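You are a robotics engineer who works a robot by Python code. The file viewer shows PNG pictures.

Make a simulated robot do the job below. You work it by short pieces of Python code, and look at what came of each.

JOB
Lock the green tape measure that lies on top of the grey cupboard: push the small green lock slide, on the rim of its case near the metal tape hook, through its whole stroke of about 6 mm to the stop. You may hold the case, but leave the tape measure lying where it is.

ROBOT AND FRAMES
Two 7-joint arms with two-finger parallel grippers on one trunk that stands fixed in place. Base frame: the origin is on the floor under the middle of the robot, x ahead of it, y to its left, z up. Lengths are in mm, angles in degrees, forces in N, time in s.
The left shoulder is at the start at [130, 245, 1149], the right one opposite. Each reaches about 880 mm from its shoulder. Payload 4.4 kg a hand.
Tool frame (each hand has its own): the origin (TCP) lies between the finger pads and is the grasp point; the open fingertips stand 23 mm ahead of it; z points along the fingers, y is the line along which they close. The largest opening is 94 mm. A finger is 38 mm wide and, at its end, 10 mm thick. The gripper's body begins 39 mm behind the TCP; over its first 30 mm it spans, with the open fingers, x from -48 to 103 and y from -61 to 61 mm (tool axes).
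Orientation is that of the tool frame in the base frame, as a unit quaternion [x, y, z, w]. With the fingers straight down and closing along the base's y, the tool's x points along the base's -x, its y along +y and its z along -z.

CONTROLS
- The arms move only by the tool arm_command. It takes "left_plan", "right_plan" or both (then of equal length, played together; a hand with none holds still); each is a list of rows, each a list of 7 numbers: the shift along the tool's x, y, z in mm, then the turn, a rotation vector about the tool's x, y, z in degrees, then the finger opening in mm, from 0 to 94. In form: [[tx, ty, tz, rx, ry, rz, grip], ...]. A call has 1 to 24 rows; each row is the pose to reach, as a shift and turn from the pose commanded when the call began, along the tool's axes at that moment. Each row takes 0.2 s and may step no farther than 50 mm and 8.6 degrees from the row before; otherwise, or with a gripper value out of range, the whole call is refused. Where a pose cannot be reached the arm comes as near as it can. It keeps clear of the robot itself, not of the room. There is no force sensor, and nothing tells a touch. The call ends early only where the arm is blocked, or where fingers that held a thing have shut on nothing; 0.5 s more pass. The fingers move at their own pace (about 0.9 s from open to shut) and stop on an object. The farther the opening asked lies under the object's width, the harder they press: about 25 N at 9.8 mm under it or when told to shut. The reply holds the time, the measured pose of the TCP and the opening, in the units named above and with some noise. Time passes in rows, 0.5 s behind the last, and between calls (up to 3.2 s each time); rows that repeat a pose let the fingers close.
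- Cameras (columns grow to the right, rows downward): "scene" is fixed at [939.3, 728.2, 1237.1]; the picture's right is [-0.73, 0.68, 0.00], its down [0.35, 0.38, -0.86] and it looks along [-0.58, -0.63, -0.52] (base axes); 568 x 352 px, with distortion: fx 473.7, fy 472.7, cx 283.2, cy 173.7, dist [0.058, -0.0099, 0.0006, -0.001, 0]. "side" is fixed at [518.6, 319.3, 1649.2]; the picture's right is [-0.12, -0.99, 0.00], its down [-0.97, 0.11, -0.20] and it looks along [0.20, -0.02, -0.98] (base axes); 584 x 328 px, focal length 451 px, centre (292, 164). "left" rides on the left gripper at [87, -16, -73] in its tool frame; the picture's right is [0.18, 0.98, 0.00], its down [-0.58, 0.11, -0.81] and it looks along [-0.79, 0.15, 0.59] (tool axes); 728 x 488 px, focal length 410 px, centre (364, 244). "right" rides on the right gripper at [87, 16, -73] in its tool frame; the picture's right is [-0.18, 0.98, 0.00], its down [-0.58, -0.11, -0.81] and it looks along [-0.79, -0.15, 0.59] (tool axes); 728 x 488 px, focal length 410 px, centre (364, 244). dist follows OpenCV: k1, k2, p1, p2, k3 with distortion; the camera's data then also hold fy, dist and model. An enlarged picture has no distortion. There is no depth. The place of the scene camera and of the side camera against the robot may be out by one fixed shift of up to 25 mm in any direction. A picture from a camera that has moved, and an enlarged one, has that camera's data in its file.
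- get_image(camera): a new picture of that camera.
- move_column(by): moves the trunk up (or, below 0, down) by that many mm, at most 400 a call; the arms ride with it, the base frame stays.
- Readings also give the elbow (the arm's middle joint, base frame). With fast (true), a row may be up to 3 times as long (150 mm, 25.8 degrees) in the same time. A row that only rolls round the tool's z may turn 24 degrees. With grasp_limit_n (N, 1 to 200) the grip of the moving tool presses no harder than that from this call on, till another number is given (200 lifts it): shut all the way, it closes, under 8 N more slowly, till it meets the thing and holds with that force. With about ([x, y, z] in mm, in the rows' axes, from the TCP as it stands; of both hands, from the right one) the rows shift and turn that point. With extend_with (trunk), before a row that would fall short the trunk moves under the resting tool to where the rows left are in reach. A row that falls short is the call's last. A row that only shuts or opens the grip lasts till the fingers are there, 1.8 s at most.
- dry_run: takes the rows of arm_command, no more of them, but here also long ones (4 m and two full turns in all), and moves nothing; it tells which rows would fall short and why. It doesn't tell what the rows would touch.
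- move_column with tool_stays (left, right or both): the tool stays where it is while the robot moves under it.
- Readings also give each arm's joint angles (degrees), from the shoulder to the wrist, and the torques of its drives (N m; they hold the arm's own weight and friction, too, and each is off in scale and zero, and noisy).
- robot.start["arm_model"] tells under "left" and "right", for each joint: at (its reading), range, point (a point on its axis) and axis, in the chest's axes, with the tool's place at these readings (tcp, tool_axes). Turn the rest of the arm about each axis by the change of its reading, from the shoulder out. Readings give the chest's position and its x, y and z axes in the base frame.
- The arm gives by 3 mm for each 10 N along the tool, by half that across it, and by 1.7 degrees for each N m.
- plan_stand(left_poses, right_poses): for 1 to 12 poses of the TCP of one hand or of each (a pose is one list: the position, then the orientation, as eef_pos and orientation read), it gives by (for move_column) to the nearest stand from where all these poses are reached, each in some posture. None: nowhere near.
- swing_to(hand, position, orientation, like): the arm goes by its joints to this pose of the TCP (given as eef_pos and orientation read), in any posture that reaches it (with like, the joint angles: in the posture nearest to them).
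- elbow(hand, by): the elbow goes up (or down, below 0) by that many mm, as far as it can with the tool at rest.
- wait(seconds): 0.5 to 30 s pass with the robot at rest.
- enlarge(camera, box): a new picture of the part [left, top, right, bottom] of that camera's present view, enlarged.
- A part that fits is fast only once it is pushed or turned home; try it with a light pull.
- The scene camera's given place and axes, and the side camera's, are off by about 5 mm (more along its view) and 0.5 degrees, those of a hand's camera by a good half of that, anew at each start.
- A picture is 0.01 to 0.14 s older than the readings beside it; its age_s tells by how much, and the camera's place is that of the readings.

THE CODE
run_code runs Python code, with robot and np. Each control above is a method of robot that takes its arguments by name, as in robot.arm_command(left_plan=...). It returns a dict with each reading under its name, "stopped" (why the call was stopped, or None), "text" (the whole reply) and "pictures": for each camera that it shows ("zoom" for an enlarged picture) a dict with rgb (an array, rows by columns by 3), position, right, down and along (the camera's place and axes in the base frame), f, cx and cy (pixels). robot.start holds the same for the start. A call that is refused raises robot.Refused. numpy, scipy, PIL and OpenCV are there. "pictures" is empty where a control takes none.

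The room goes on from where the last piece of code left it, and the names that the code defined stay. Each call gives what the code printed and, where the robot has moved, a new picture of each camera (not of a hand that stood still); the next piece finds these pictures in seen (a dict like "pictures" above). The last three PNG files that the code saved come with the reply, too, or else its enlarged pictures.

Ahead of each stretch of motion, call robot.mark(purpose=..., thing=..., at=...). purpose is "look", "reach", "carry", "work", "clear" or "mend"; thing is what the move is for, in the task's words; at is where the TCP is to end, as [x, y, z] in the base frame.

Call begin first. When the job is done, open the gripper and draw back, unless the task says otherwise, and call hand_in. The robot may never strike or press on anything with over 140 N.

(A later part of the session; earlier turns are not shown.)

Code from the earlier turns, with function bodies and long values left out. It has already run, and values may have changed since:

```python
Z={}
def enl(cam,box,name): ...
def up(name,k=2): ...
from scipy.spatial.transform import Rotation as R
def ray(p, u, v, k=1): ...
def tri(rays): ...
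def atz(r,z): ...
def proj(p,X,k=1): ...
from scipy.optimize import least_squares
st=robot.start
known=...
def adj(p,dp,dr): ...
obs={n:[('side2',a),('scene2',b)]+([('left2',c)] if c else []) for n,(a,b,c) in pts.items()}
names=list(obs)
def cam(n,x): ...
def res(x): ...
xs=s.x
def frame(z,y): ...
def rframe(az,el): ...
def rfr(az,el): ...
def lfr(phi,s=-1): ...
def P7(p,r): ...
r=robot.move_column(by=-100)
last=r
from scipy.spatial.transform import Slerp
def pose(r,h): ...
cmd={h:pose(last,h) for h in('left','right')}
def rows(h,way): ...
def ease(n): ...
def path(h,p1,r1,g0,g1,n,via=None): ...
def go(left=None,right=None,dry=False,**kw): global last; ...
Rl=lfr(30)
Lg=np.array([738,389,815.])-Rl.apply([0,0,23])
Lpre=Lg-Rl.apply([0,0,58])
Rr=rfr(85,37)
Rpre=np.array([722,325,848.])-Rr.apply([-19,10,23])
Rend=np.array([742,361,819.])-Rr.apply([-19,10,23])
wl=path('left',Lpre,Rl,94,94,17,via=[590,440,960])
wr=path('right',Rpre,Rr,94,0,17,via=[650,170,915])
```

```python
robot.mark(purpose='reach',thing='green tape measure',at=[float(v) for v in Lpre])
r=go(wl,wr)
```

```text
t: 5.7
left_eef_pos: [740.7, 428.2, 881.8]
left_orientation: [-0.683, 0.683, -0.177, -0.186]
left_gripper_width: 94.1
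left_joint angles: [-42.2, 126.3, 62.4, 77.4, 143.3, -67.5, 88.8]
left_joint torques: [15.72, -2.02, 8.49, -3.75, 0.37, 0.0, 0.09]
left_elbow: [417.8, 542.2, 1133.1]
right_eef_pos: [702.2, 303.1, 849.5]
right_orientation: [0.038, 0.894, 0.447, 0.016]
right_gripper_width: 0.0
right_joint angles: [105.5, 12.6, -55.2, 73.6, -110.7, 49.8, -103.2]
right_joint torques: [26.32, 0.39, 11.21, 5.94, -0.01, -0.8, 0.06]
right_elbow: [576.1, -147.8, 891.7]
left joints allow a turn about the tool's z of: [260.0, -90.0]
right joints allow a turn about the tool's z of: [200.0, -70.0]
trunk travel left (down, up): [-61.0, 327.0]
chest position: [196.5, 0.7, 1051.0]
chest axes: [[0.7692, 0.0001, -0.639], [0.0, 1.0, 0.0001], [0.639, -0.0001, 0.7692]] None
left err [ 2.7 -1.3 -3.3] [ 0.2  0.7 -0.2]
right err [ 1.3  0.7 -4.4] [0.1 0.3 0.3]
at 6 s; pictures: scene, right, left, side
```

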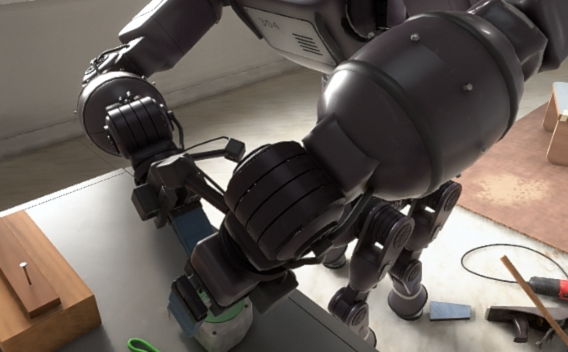

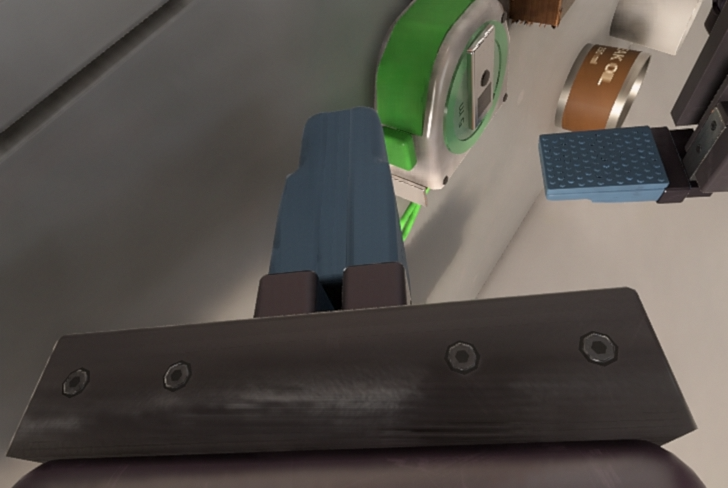

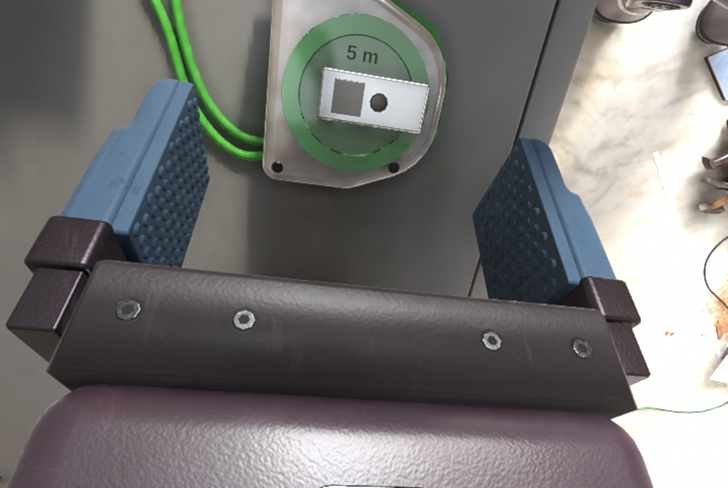

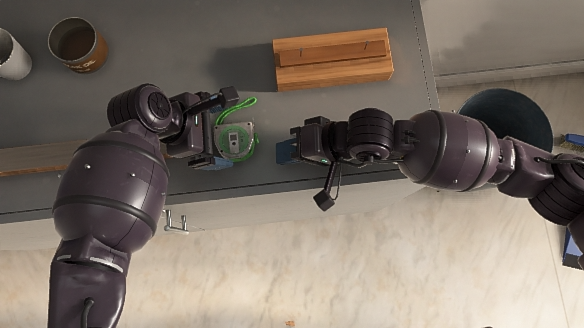

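```python
enl('left',[200,0,500,200],'left4');up('left4')
enl('right',[290,0,590,220],'right4');up('right4')
enl('side',[195,100,320,180],'side4');up('side4')
r=robot.get_image(camera='right');print(r['text'])
```

```text
left4 {'position': array([757.3, 388.6, 987.4]), 'right': array([-1. , -0.2,  0.1]), 'down': array([-0.1,  0.9,  0.4]), 'along': array([-0.2,  0.4, -0.9]), 'f': 994.3, 'cx': 398.0, 'cy': 592.1, 'age_s': 0.038, 'rgb': (488, 728, 3)}
right4 {'position': array([612.1, 261.9, 907.6]), 'right': array([0.2, 0.6, 0.8]), 'down': array([ 0.5, -0.8,  0.4]), 'along': array([ 0.8,  0.3, -0.5]), 'f': 908.9, 'cx': 195.4, 'cy': 541.2, 'age_s': 0.036, 'rgb': (488, 728, 3)}
side4 {'position': array([ 518.6,  319.3, 1649.2]), 'right': array([-0.1, -1. ,  0. ]), 'down': array([-1. ,  0.1, -0.2]), 'along': array([ 0.2, -0. , -1. ]), 'f': 1847.4, 'cx': 433.4, 'cy': 262.4, 'age_s': 0.031, 'rgb': (328, 584, 3)}
taken
at 6 s; pictures: left4.png, right4.png, side4.png
```

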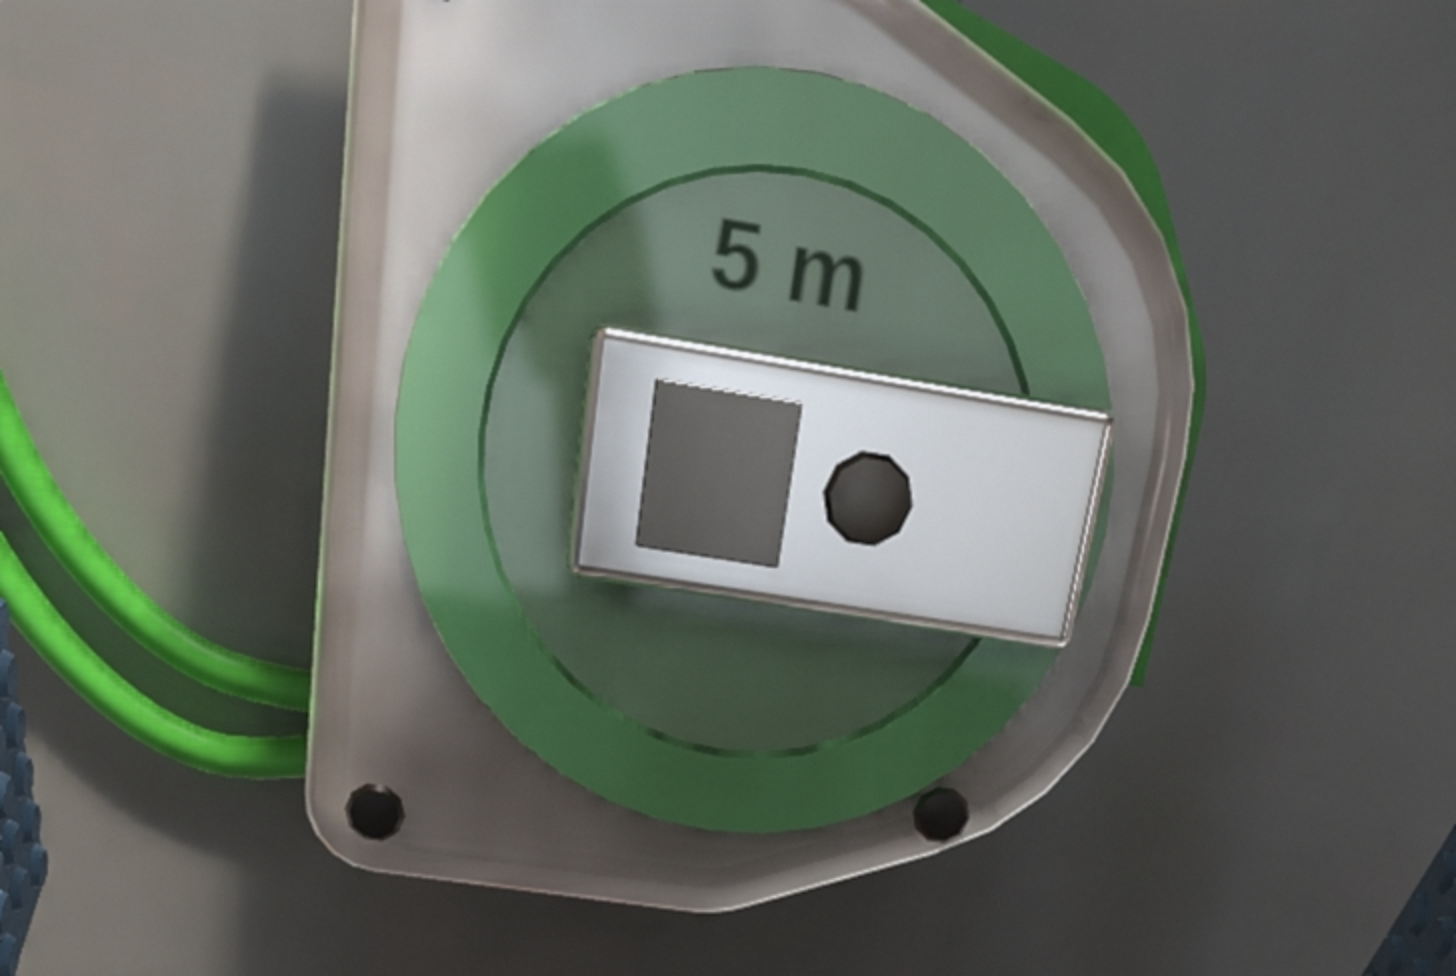

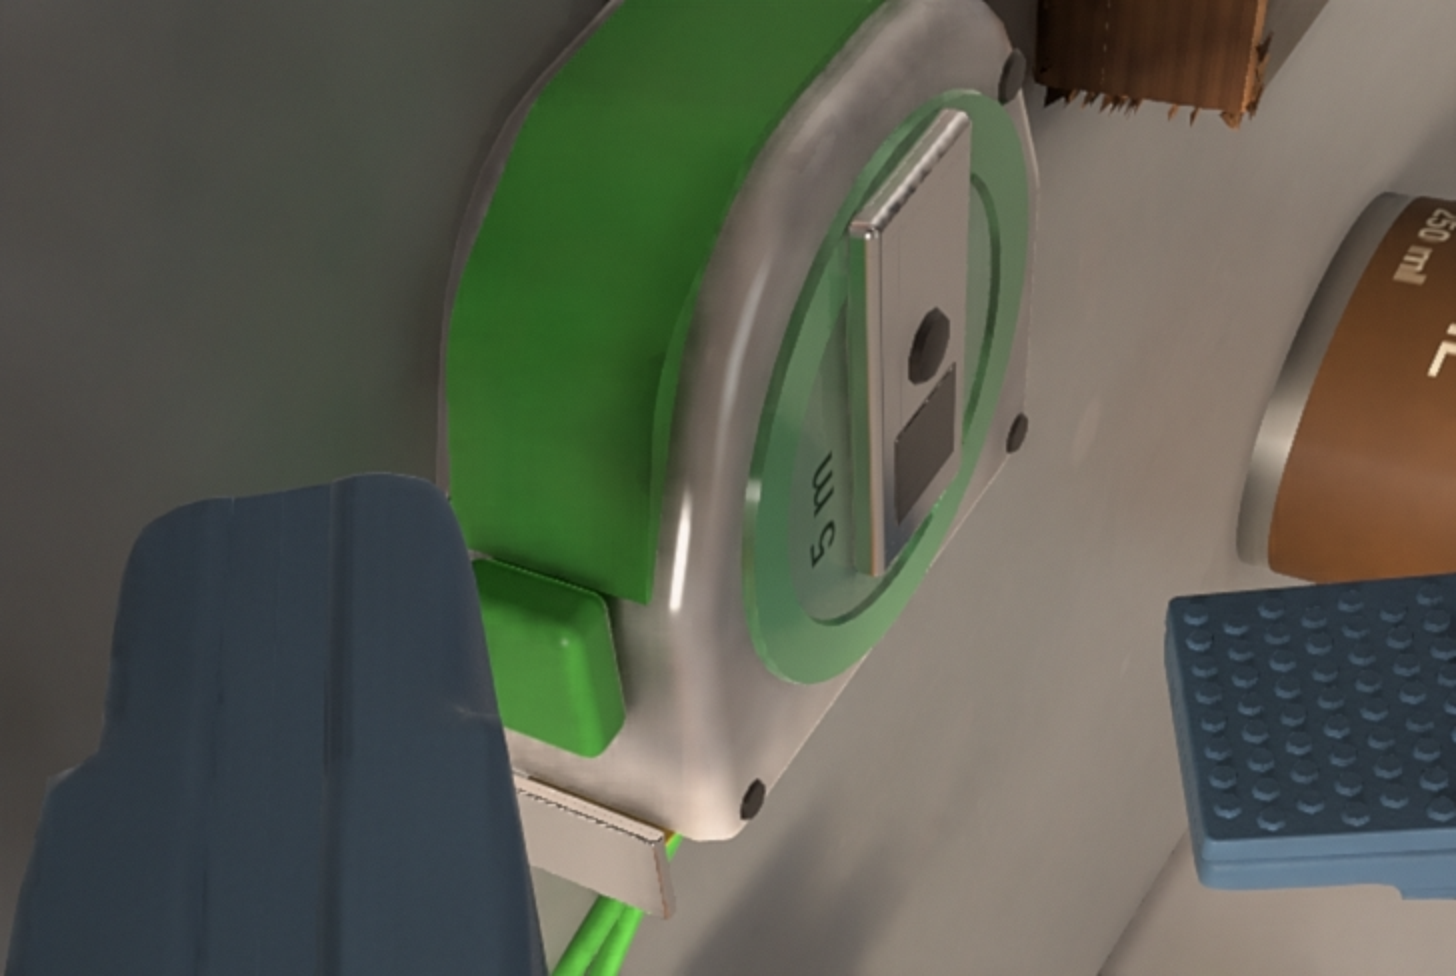

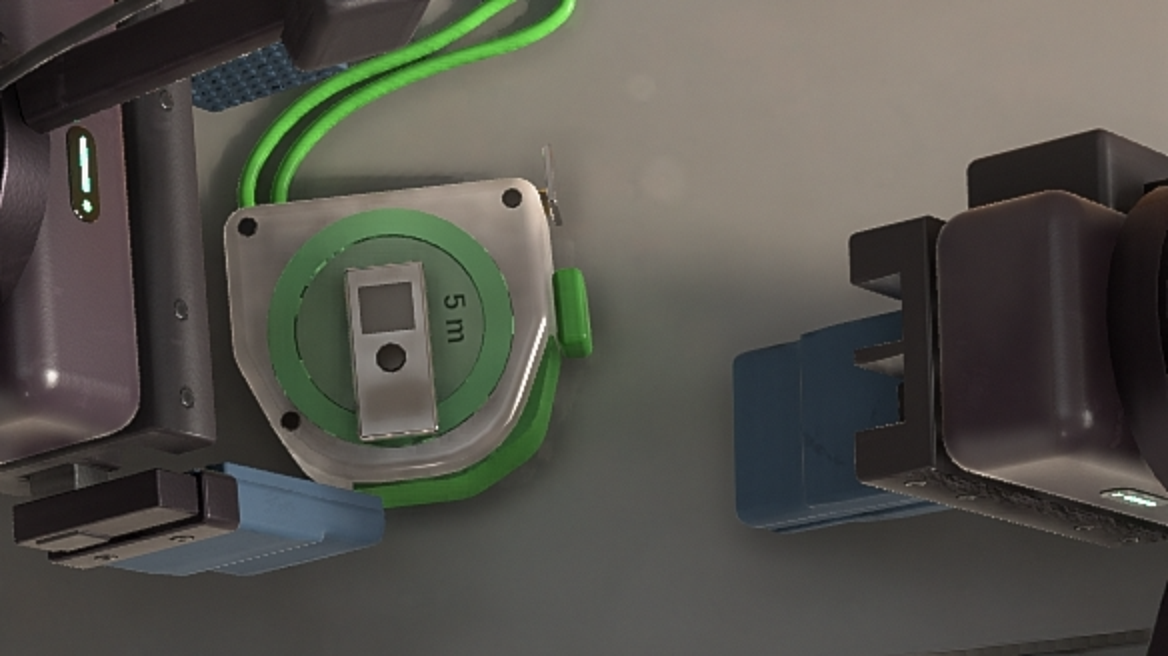

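```python
Z['right0']=st['pictures']['right']
HP={'left0':pose(st,'left'),'left2':pose(st,'left'),'right0':pose(st,'right'),'left4':pose(last,'left'),'right4':pose(last,'right')}
def T(P,v):return P[0]+P[1].apply(v)
def cam2(n,x):
    if n.startswith('scene'):return adj(Z[n],x[0:3]+x[3:6],x[6:9])
    if n.startswith('side'):return adj(Z[n],x[0:3]+x[9:12],x[12:15])
    o=15 if n.startswith('left') else 21;q=HP[n][1]
    return adj(Z[n],q.apply(x[o:o+3]),q.apply(x[o+3:o+6]))
kn=[(n,uv,X,2,5) for n,uv,X in known]
for n,l in(('left0',[(193,83),(210,176),(523,138),(473,213)]),('right0',[(174,138),(231,219),(529,80),(514,182)])):
    for uv,v in zip(l,[(19,-47,23),(-19,-47,23),(19,47,23),(-19,47,23)]):kn.append((n,uv,T(HP[n],v),1,2.5))
kn+=[('right4',(1168,596),T(HP['left4'],(-19,-47,23)),2,6),('right4',(1205,841),T(HP['left4'],(19,-47,23)),2,6),('side4',(735,440),T(HP['right4'],(0,9,23)),2,4)]
ob={k:list(v) for k,v in obs.items()}
for k,a,b in[('screwHook',None,(752,799)),('screwBack',(374,811),(1017,432)),('screwTop',(941,813),(1012,74)),('clipscrew',(868,498),(931,345)),('clipA',(1111,416),(870,230)),('clipB',(1066,644),(966,115)),('clipC',(600,329),(882,572)),('clipD',(573,572),None),('hookTip',None,(670,916))]:
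    if a:ob[k].append(('left4',a))
    if b:ob[k].append(('right4',b))
def res2(x):
    r=list(x[0:3]/12)+list(x[3:6]/4)+list(x[6:9]/.35)+list(x[9:12]/4)+list(x[12:15]/.35)+list(x[15:18]/2)+list(x[18:21]/.25)+list(x[21:24]/2)+list(x[24:27]/.25)
    for n,uv,X,k,sg in kn:r+=list((proj(cam2(n,x),X,k)-uv)/sg)
    for i,n in enumerate(names):
        for c,uv in ob[n]:r+=list((proj(cam2(c,x),x[27+3*i:30+3*i],2)-uv)/4)
    return np.array(r)
s=least_squares(res2,np.r_[xs[:15],np.zeros(12),xs[21:]]);x2=s.x;sd=np.sqrt(np.diag(np.linalg.inv(s.jac.T@s.jac)))
print(s.cost,x2[:27]);PT={}
for i,n in enumerate(names):PT[n]=x2[27+3*i:30+3*i];print(n,PT[n],sd[27+3*i:30+3*i])
for n,uv,X,k,sg in kn:print(n,proj(cam2(n,x2),X,k)-uv)
Sc,Cc,Lc,L4,R4=[cam2(n,x2) for n in('side2','scene2','left2','left4','right4')]
print('band',tri([ray(Sc,477,543,2),ray(Lc,1019,577,2),ray(L4,1143,686,2)]),tri([ray(Sc,497,583,2),ray(Lc,1033,323,2)]))
print('slide near outer top',tri([ray(Sc,832,328,2),ray(Cc,482,103,2),ray(R4,570,645,2)]),'far',tri([ray(Sc,820,222,2),ray(Cc,375,166,2),ray(R4,595,755,2)]))
zt=PT['screwTop'][2]
for uv in[(355,0),(306,780),(1205,370),(1143,686)]:print(uv,atz(ray(L4,*uv,2),zt-4.5))
for uv in[(775,190),(781,320),(755,440),(730,475),(645,528)]:print('rim',atz(ray(Sc,*uv,2),zt-5))
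for uv in [(779,224),(822,220),(835,328),(790,333)]: print('slide',uv,atz(ray(Sc,*uv,2),zt-9.5))
print('strap',tri([ray(Sc,366,115,2),ray(L4,305,690,2)]))
print('table',tri([ray(cam2('side3',x2),532,256,2),ray(cam2('scene3',x2),346,598,2)]))
for uv in[(305,690),(200,665),(100,555),(0,410)]:print('strap',atz(ray(L4,*uv,2),802),atz(ray(L4,*uv,2),808))
```

```text
31.39054545026519 [ -0.   -5.7 -15.3  -0.9  -2.9  -3.2  -0.2  -0.    0.1   0.8   2.3   1.5   0.2  -0.1   0.2   1.5   2.7  -4.6   0.   -0.3  -0.2  -3.6   2.    4.9
  -0.   -0.    0.1]
screwHook [766.1 371.  833.2] [0.5 0.4 0.5]
screwBack [765.9 430.7 833.3] [0.4 0.4 0.5]
screwTop [720.3 424.8 833.4] [0.3 0.3 0.4]
clipscrew [731.3 401.  837.8] [0.3 0.3 0.5]
clipA [713.9 392.6 836.5] [0.3 0.3 0.4]
clipB [713.9 409.4 836.7] [0.3 0.3 0.4]
clipC [752.4 392.7 836.7] [0.4 0.3 0.5]
clipD [752.3 409.5 836.8] [0.4 0.4 0.7]
hookTip [779.8 362.3 826.8] [0.5 0.4 0.5]
fs1 [ 556.8   91.1 1040.8] [0.7 1.  0.8]
fs2 [ 536.8   91.  1040.6] [0.7 1.  0.8]
sceneR [-0.6 -0.2]
sceneR [ 4.  -1.3]
sceneR [-5.  -0.3]
sceneL [2.6 1.9]
sceneL [ 4.5 -1.4]
sceneL [-7.  0.]
sideR [0.9 1.9]
left0 [ 3.8 -0.6]
left0 [2.1 6.4]
left0 [ 0.8 -2.1]
left0 [0.3 3.1]
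right0 [ 2.6 -2.5]
right0 [4.6 1.8]
right0 [-1.2 -1.7]
right0 [-2.   3.9]
right4 [-4.   1.6]
right4 [-3.   5.6]
side4 [-0.9 -7. ]
band (array([705.1, 412.9, 829.1]), [0.6, 0.3, 0.4]) (array([704.4, 413.1, 806.4]), [0.1, 0.1])
slide near outer top (array([734. , 357.9, 824.4]), [0.5, 0.4, 0.5]) far (array([750.1, 358.2, 824.3]), [0.4, 0.2, 0.3])
(355, 0) [771.5 374.5 828.9]
(306, 780) [771.6 429.9 828.9]
(1205, 370) [705.4 388.4 828.9]
(1143, 686) [704.6 412.9 828.9]
rim [754.8 363.8 828.4]
rim [734.6 364.8 828.4]
rim [716.8 370.5 828.4]
rim [711.9 374.7 828.4]
rim [705.3 387.9 828.4]
slide (779, 224) [750.7 364.  823.9]
slide (822, 220) [750.6 357.5 823.9]
slide (835, 328) [733.7 357.2 823.9]
slide (790, 333) [733.7 364.  823.9]
strap (array([771.9, 422.7, 832.4]), [0.7, 0.7])
table (array([834.2, 309.6, 801.8]), [0.1, 0.1])
strap [774.9 428.2 802. ] [774.3 427.  808. ]
strap [784.4 427.3 802. ] [783.5 426.1 808. ]
strap [793.4 418.8 802. ] [792.2 417.9 808. ]
strap [802.  407.9 802. ] [800.5 407.3 808. ]
at 6 s; pictures: none, as the robot has not moved
```

```python
cmd={h:pose(last,h) for h in('left','right')}
Lg=np.array([738.1,391,817.])-Rl.apply([0,0,23])
robot.mark(purpose='reach',thing='case of the green tape measure',at=[float(v) for v in Lg])
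wl=path('left',Lg,Rl,94,80,5)+[(Lg,Rl,50)]
r=go(wl)
```

```text
t: 7.8
left_eef_pos: [737.6, 401.7, 835.7]
left_orientation: [0.684, -0.682, 0.184, 0.181]
left_gripper_width: 66.7
left_joint angles: [-45.6, 128.6, 61.0, 80.6, 144.5, -59.2, 88.3]
left_joint torques: [15.35, -3.83, 8.36, -3.62, 0.41, 0.03, 0.01]
left_elbow: [423.4, 535.9, 1125.4]
right_eef_pos: [702.2, 302.5, 849.4]
right_orientation: [0.038, 0.894, 0.447, 0.016]
right_gripper_width: 0.0
right_joint angles: [105.4, 12.7, -55.3, 73.7, -110.8, 49.8, -103.1]
right_joint torques: [26.07, -0.32, 11.32, 5.91, 0.08, -0.89, 0.05]
right_elbow: [576.7, -148.9, 892.6]
left joints allow a turn about the tool's z of: [260.0, -90.0]
trunk travel left (down, up): [-61.0, 327.0]
chest position: [196.4, 0.7, 1051.1]
chest axes: [[0.7694, 0.0, -0.6388], [0.0, 1.0, 0.0001], [0.6388, -0.0001, 0.7694]] None
left err [-0.5 -0.8 -1.2] [ 0.1 -0.2  0.2]
at 8 s; pictures: scene, left, side
```

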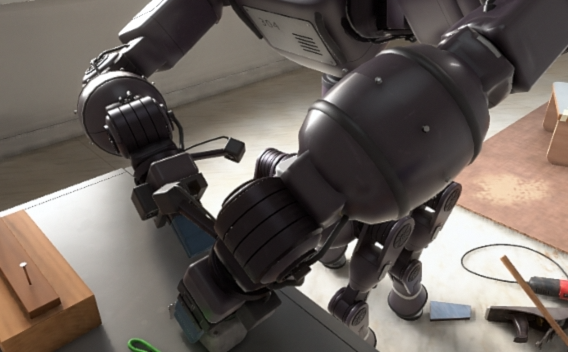

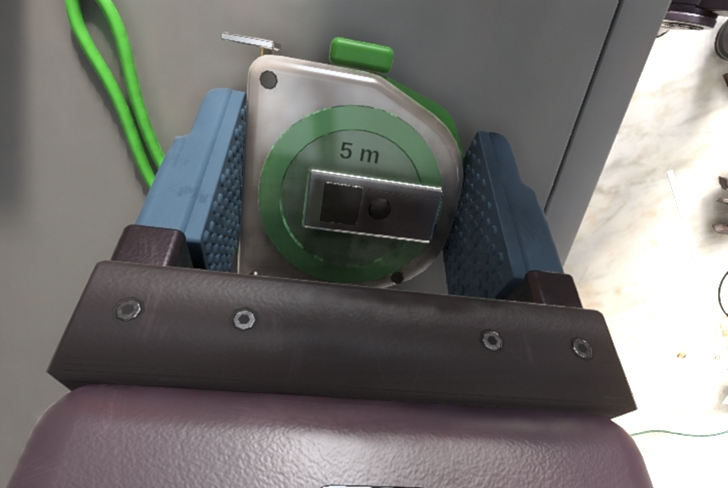

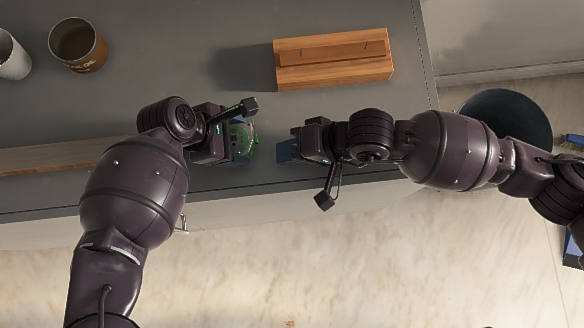

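```python
BOX=[215,0,515,200]
def shot(cam_,box,n):
    enl(cam_,box,n);up(n)
    if cam_ in('left','right'):HP[n]=pose(last,cam_)
    return cam2(n,x2)
L5=shot('left',BOX,'left5');S5=shot('side',[222,115,286,168],'side5');R5=shot('right',[290,0,590,220],'right5')
for n in('screwHook','clipscrew','hookTip','clipA'):print(n,proj(L5,PT[n],2),proj(S5,PT[n],2),proj(R5,PT[n],2))
Rr=rfr(83,36);p=np.array([729,363.0,822.])-Rr.apply([-19,10,23]);print(p)
for v in[(-19,10,23),(19,10,23),(-19,3.5,23),(-19,-10,23),(0,-14,5),(0,-52,-39),(0,-61,-39),(25,61,-39),(-25,61,-39),(-48,0,-39),(103,16,-73)]:print(v,p+Rr.apply(v))
for v in[(19,33,23),(19,44,23),(25,50,-39),(87,-16,-58),(103,-16,-58)]:print('L',v,T(pose(last,'left'),v))
```

```text
left5 {'position': array([753.1, 361.9, 943.2]), 'right': array([-1. , -0.2,  0.1]), 'down': array([-0.1,  0.9,  0.4]), 'along': array([-0.1,  0.4, -0.9]), 'f': 994.3, 'cx': 361.6, 'cy': 592.1, 'age_s': 0.021, 'rgb': (488, 728, 3)}
side5 {'position': array([ 518.6,  319.3, 1649.2]), 'right': array([-0.1, -1. ,  0. ]), 'down': array([-1. ,  0.1, -0.2]), 'along': array([ 0.2, -0. , -1. ]), 'f': 2788.5, 'cx': 527.2, 'cy': 303.2, 'age_s': 0.047, 'rgb': (328, 584, 3)}
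right5 {'position': array([612. , 261.4, 907.3]), 'right': array([0.2, 0.6, 0.8]), 'down': array([ 0.5, -0.8,  0.4]), 'along': array([ 0.8,  0.3, -0.5]), 'f': 908.9, 'cx': 195.4, 'cy': 541.2, 'age_s': 0.02, 'rgb': (488, 728, 3)}
screwHook [208.5 393.6] [519.  113.4] [758.5 796.3]
clipscrew [ 765.  1038.2] [335.6 352.9] [938.9 341.8]
hookTip [-26.2 167.8] [571.9  33. ] [677.1 912.7]
clipA [1072.7  935.6] [404.1 462.4] [878.7 225.8]
[707.2 341.  827.4]
(-19, 10, 23) [729. 363. 822.]
(19, 10, 23) [691.3 367.6 822. ]
(-19, 3.5, 23) [728.5 359.2 816.7]
(-19, -10, 23) [727.6 351.3 805.8]
(0, -14, 5) [706.6 336.9 813.2]
(0, -52, -39) [699.6 279.4 808.3]
(0, -61, -39) [698.9 274.1 801. ]
(25, 61, -39) [682.9 348.3 899.7]
(-25, 61, -39) [732.5 342.2 899.7]
(-48, 0, -39) [751.  303.8 850.4]
(103, 16, -73) [598.9 304.3 883.3]
L (19, 33, 23) [704.7 373.6 825.1]
L (19, 44, 23) [693.7 373.6 825.1]
L (25, 50, -39) [687.5 399.3 881.8]
L (87, -16, -58) [753.5 355.3 929.4]
L (103, -16, -58) [753.5 341.4 937.4]
at 8 s; pictures: left5.png, side5.png, right5.png
```

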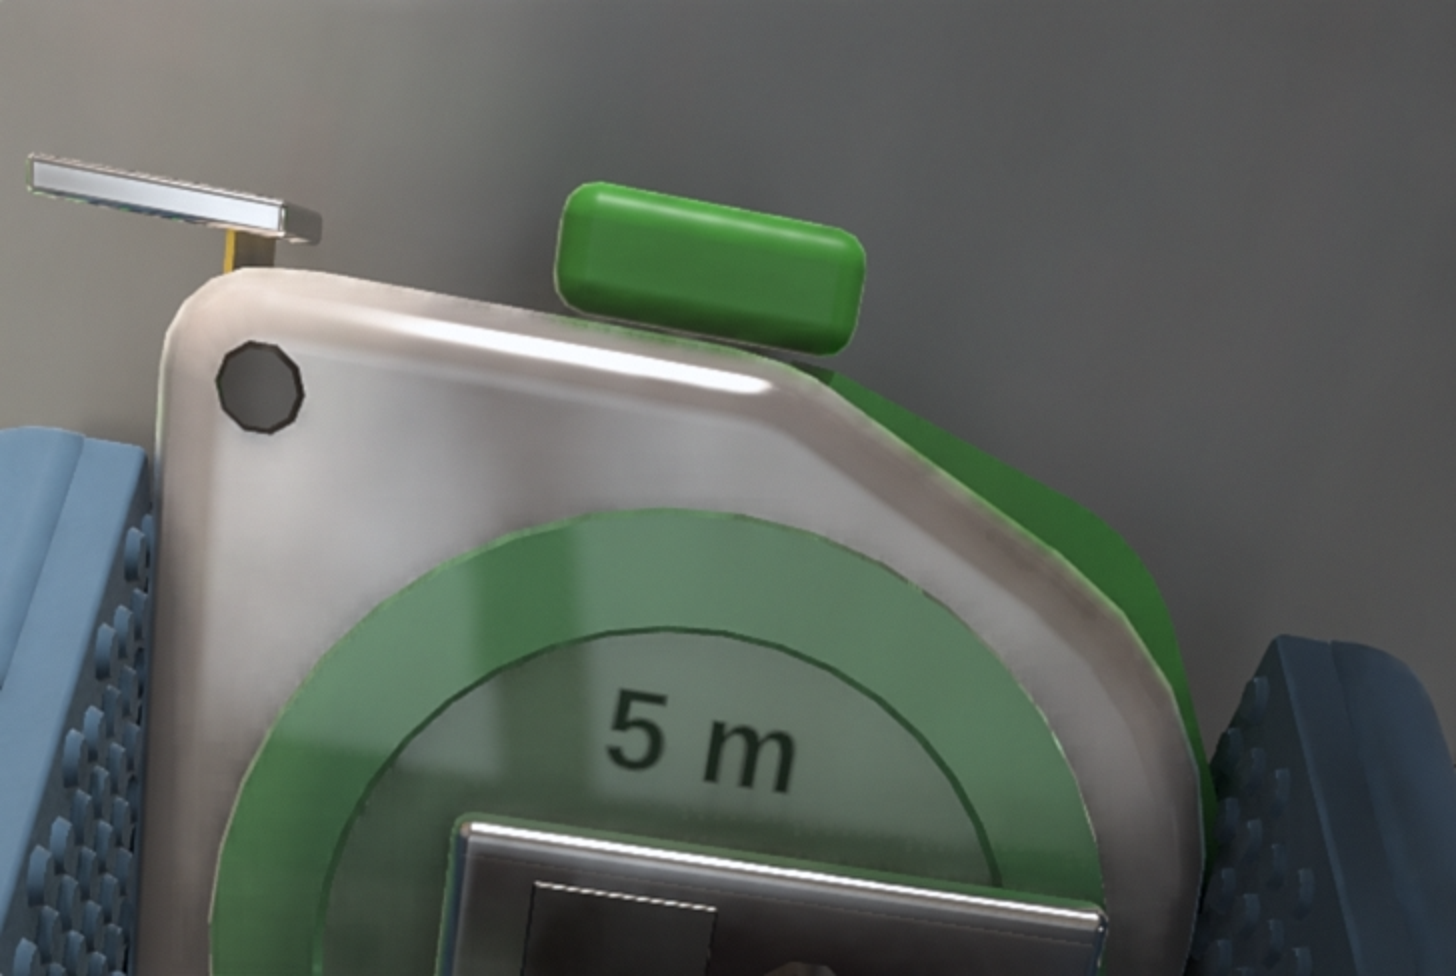

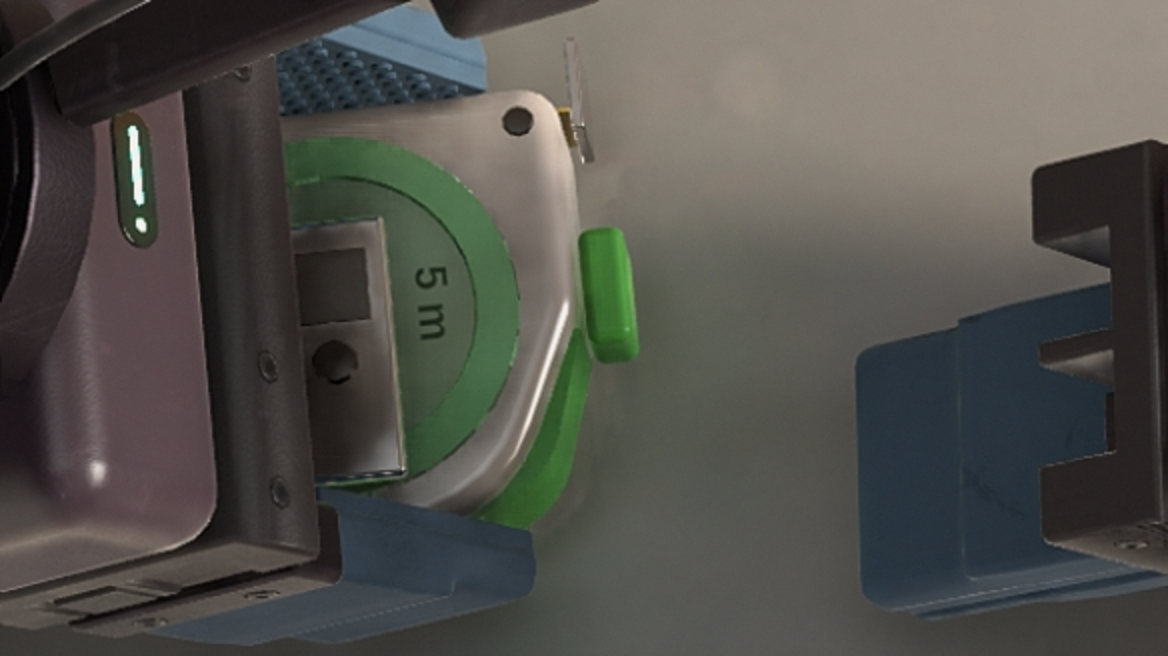

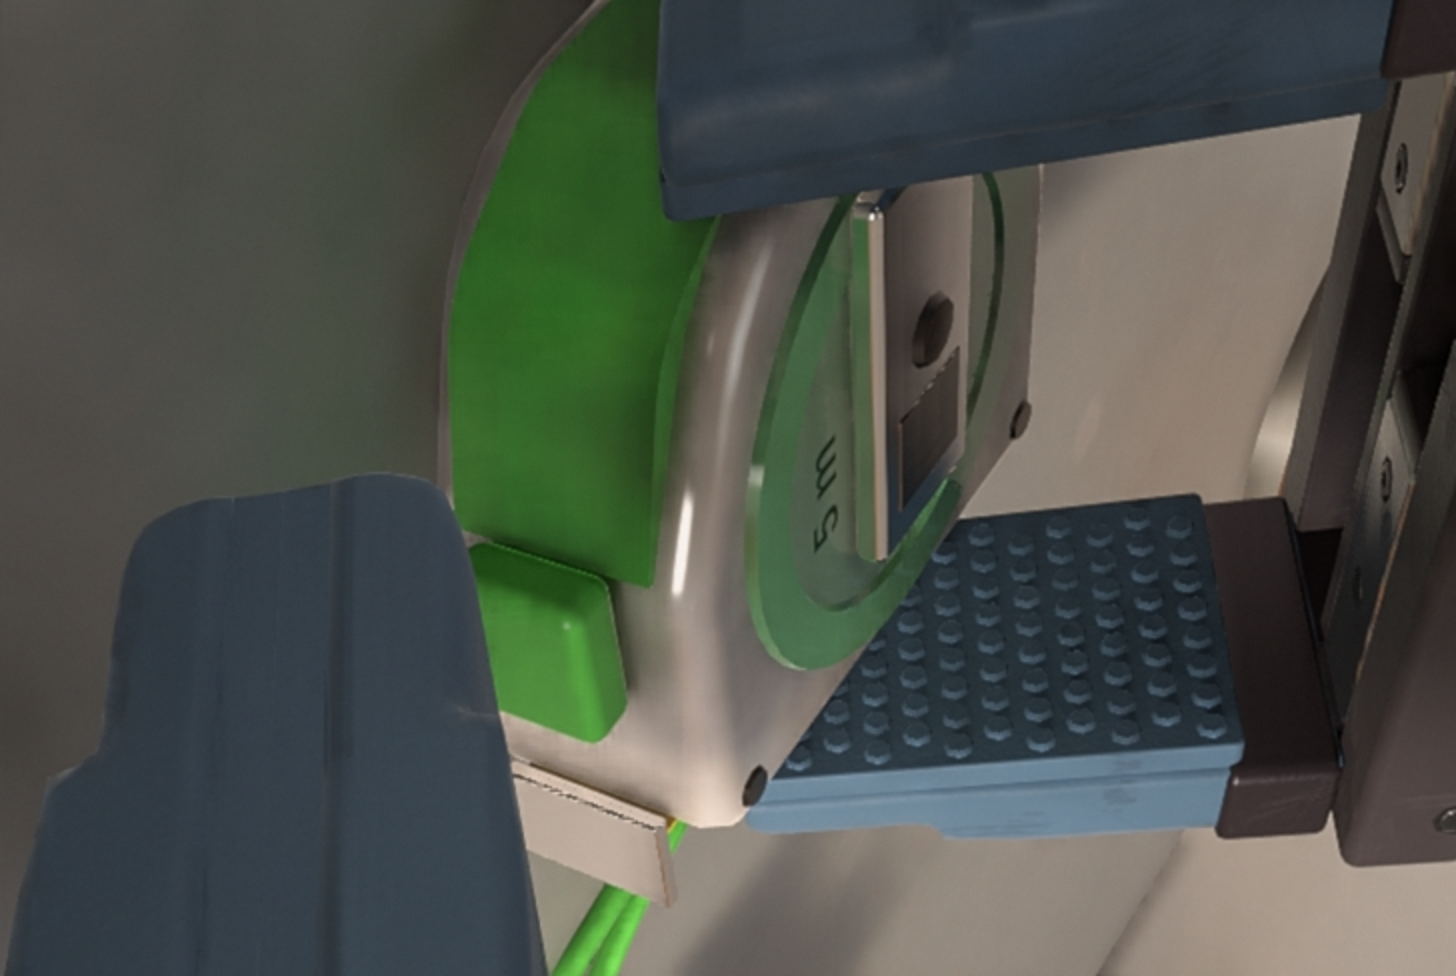

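```python
Rr=rfr(85,38)
def Rt(c):return np.array(c,float)-Rr.apply([-19,10,23])
p=Rt([726,363,822.5])
robot.mark(purpose='reach',thing='green lock slide',at=[float(v) for v in p])
r=go(right=path('right',p,Rr,0,0,5))
L6=shot('left',BOX,'left6');S6=shot('side',[222,115,286,168],'side6');R6=shot('right',[250,20,550,240],'right6')
for n,c,uv in[('slide near',L5,(862,295)),('slide far',L5,(558,250)),('screw',L5,(260,388))]:print(n,atz(ray(c,*uv,2),833.2 if n=='screw' else 823))
```

```text
t: 9.2
left_eef_pos: [737.6, 401.9, 835.7]
left_orientation: [0.684, -0.682, 0.185, 0.181]
left_gripper_width: 66.6
left_joint angles: [-45.6, 128.6, 60.9, 80.5, 144.5, -59.2, 88.3]
left_joint torques: [15.32, -3.62, 8.42, -3.32, 0.44, 0.02, 0.04]
left_elbow: [423.4, 535.9, 1125.4]
right_eef_pos: [704.5, 339.4, 828.0]
right_orientation: [0.041, 0.899, 0.435, 0.022]
right_gripper_width: 0.0
right_joint angles: [107.4, 6.5, -56.7, 63.6, -110.7, 47.4, -106.0]
right_joint torques: [26.1, -0.38, 10.79, 6.55, 0.14, -0.97, 0.01]
right_elbow: [565.9, -107.8, 900.6]
right joints allow a turn about the tool's z of: [150.0, -70.0]
trunk travel left (down, up): [-61.0, 327.0]
chest position: [196.5, 0.7, 1051.1]
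chest axes: [[0.7693, 0.0, -0.6389], [0.0, 1.0, 0.0001], [0.6389, 0.0, 0.7693]] None
right err [-0.5 -1.1 -0.8] [-0.4 -0.2 -0.3]
left6 {'position': array([753.1, 362.1, 943.2]), 'right': array([-1. , -0.2,  0.1]), 'down': array([-0.1,  0.9,  0.4]), 'along': array([-0.1,  0.4, -0.9]), 'f': 994.3, 'cx': 361.6, 'cy': 592.1, 'age_s': 0.021, 'rgb': (488, 728, 3)}
side6 {'position': array([ 518.6,  319.3, 1649.2]), 'right': array([-0.1, -1. ,  0. ]), 'down': array([-1. ,  0.1, -0.2]), 'along': array([ 0.2, -0. , -1. ]), 'f': 2788.5, 'cx': 527.2, 'cy': 303.2, 'age_s': 0.048, 'rgb': (328, 584, 3)}
right6 {'position': array([613.4, 300.3, 885.8]), 'right': array([0.2, 0.6, 0.8]), 'down': array([ 0.5, -0.8,  0.4]), 'along': array([ 0.8,  0.3, -0.5]), 'f': 908.9, 'cx': 284.1, 'cy': 496.9, 'age_s': 0.02, 'rgb': (488, 728, 3)}
slide near [731.2 360.3 823. ]
slide far [748.8 360.9 823. ]
screw [763.5 370.3 833.2]
at 9 s; pictures: scene, right, side, left6.png, side6.png, right6.png
```

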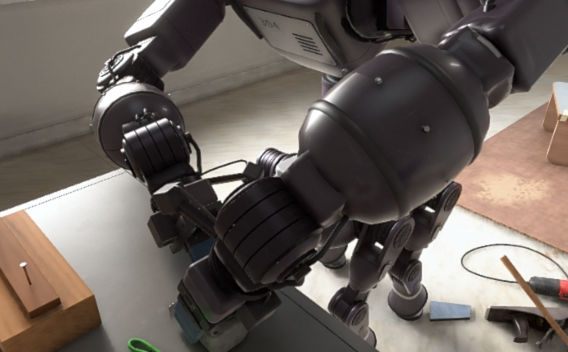

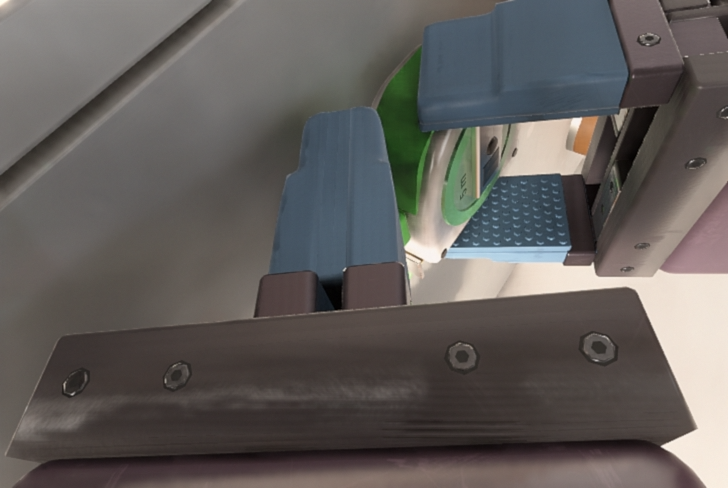

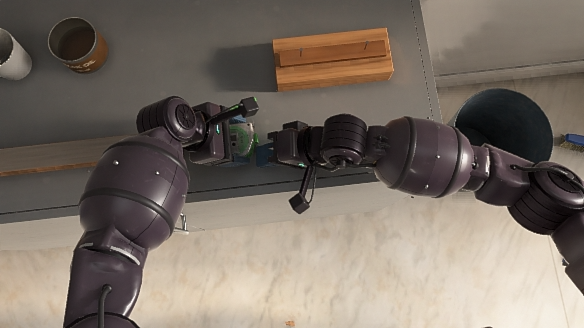

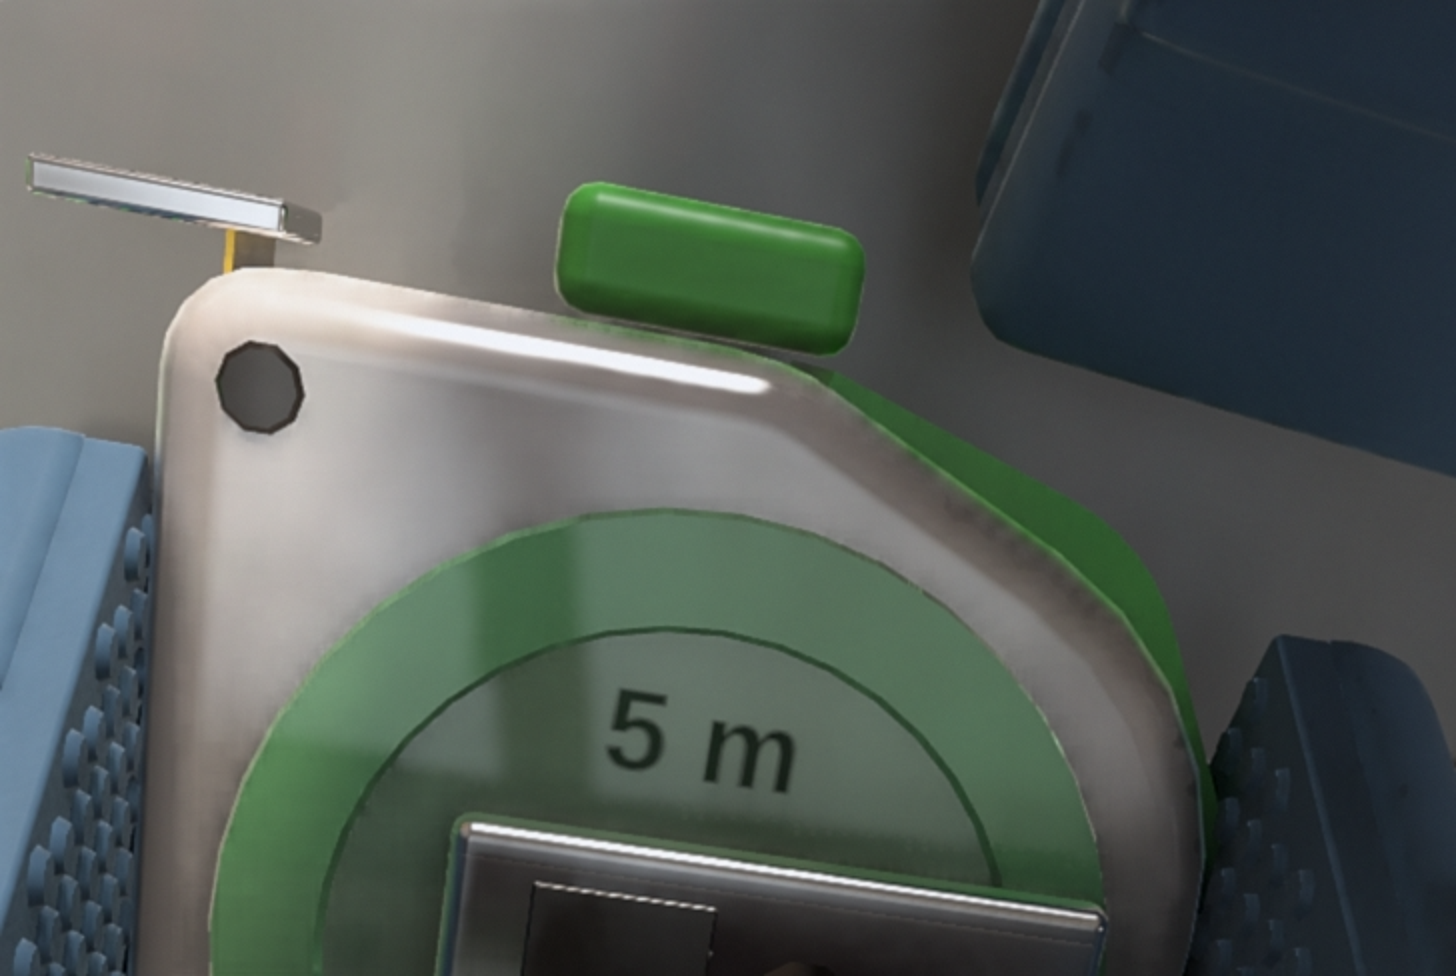

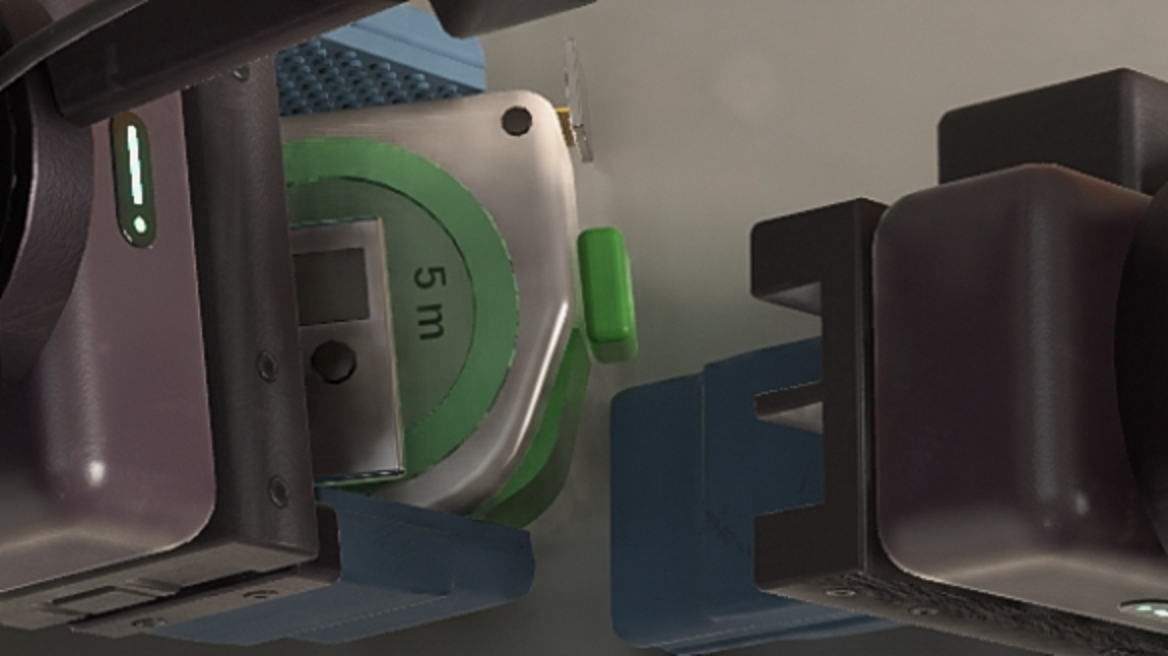

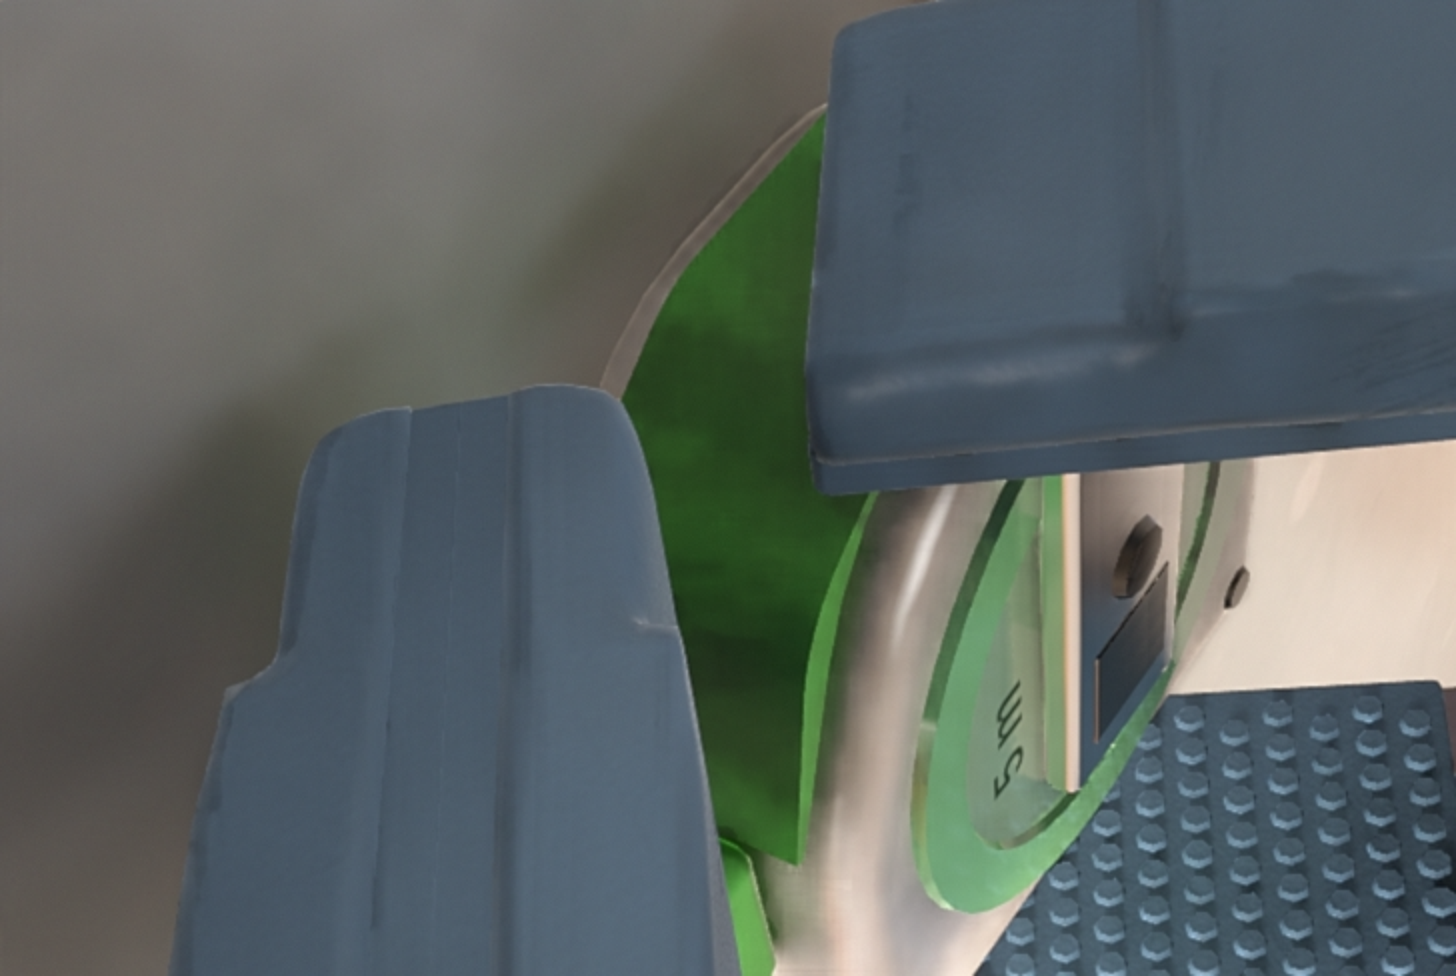

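```python
p0=cmd['right'][0].copy()
robot.mark(purpose='work',thing='green lock slide',at=[float(v) for v in p0+[15,2.4,0]])
r=go(right=[(p0+[dx,dy,0],Rr,0) for dx,dy in[(2,1.6),(4.5,2.4),(7,2.4),(9,2.4),(11,2.4),(13,2.4),(15,2.4)]])
L7=shot('left',BOX,'left7');S7=shot('side',[222,115,286,168],'side7')
```

```text
t: 11.1
left_eef_pos: [739.0, 402.0, 837.1]
left_orientation: [0.685, -0.681, 0.184, 0.181]
left_gripper_width: 66.6
left_joint angles: [-45.6, 128.6, 60.9, 80.5, 144.6, -59.1, 88.5]
left_joint torques: [15.41, -3.27, 8.09, -2.27, 0.32, -0.5, -0.13]
left_elbow: [431.0, 535.1, 1124.1]
right_eef_pos: [718.3, 341.0, 827.5]
right_orientation: [0.04, 0.899, 0.436, 0.022]
right_gripper_width: 0.0
right_joint angles: [108.5, 5.4, -55.7, 59.4, -108.1, 47.2, -110.1]
right_joint torques: [27.66, 1.35, 10.9, 4.9, -0.18, -1.1, 0.0]
right_elbow: [561.6, -101.4, 901.7]
right joints allow a turn about the tool's z of: [160.0, -60.0]
trunk travel left (down, up): [-61.0, 327.0]
chest position: [196.5, 0.8, 1051.0]
chest axes: [[0.7692, 0.0, -0.639], [0.0, 1.0, 0.0], [0.639, 0.0, 0.7692]] None
right err [-1.7 -1.9 -1.3] [-0.3 -0.2 -0.2]
left7 {'position': array([756. , 362.3, 942.1]), 'right': array([-1. , -0.2,  0.1]), 'down': array([-0.1,  0.9,  0.4]), 'along': array([-0.1,  0.4, -0.9]), 'f': 994.3, 'cx': 361.6, 'cy': 592.1, 'age_s': 0.038, 'rgb': (488, 728, 3)}
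side7 {'position': array([ 518.6,  319.3, 1649.2]), 'right': array([-0.1, -1. ,  0. ]), 'down': array([-1. ,  0.1, -0.2]), 'along': array([ 0.2, -0. , -1. ]), 'f': 2788.5, 'cx': 527.2, 'cy': 303.2, 'age_s': 0.031, 'rgb': (328, 584, 3)}
at 11 s; pictures: scene, right, side, left7.png, side7.png
```

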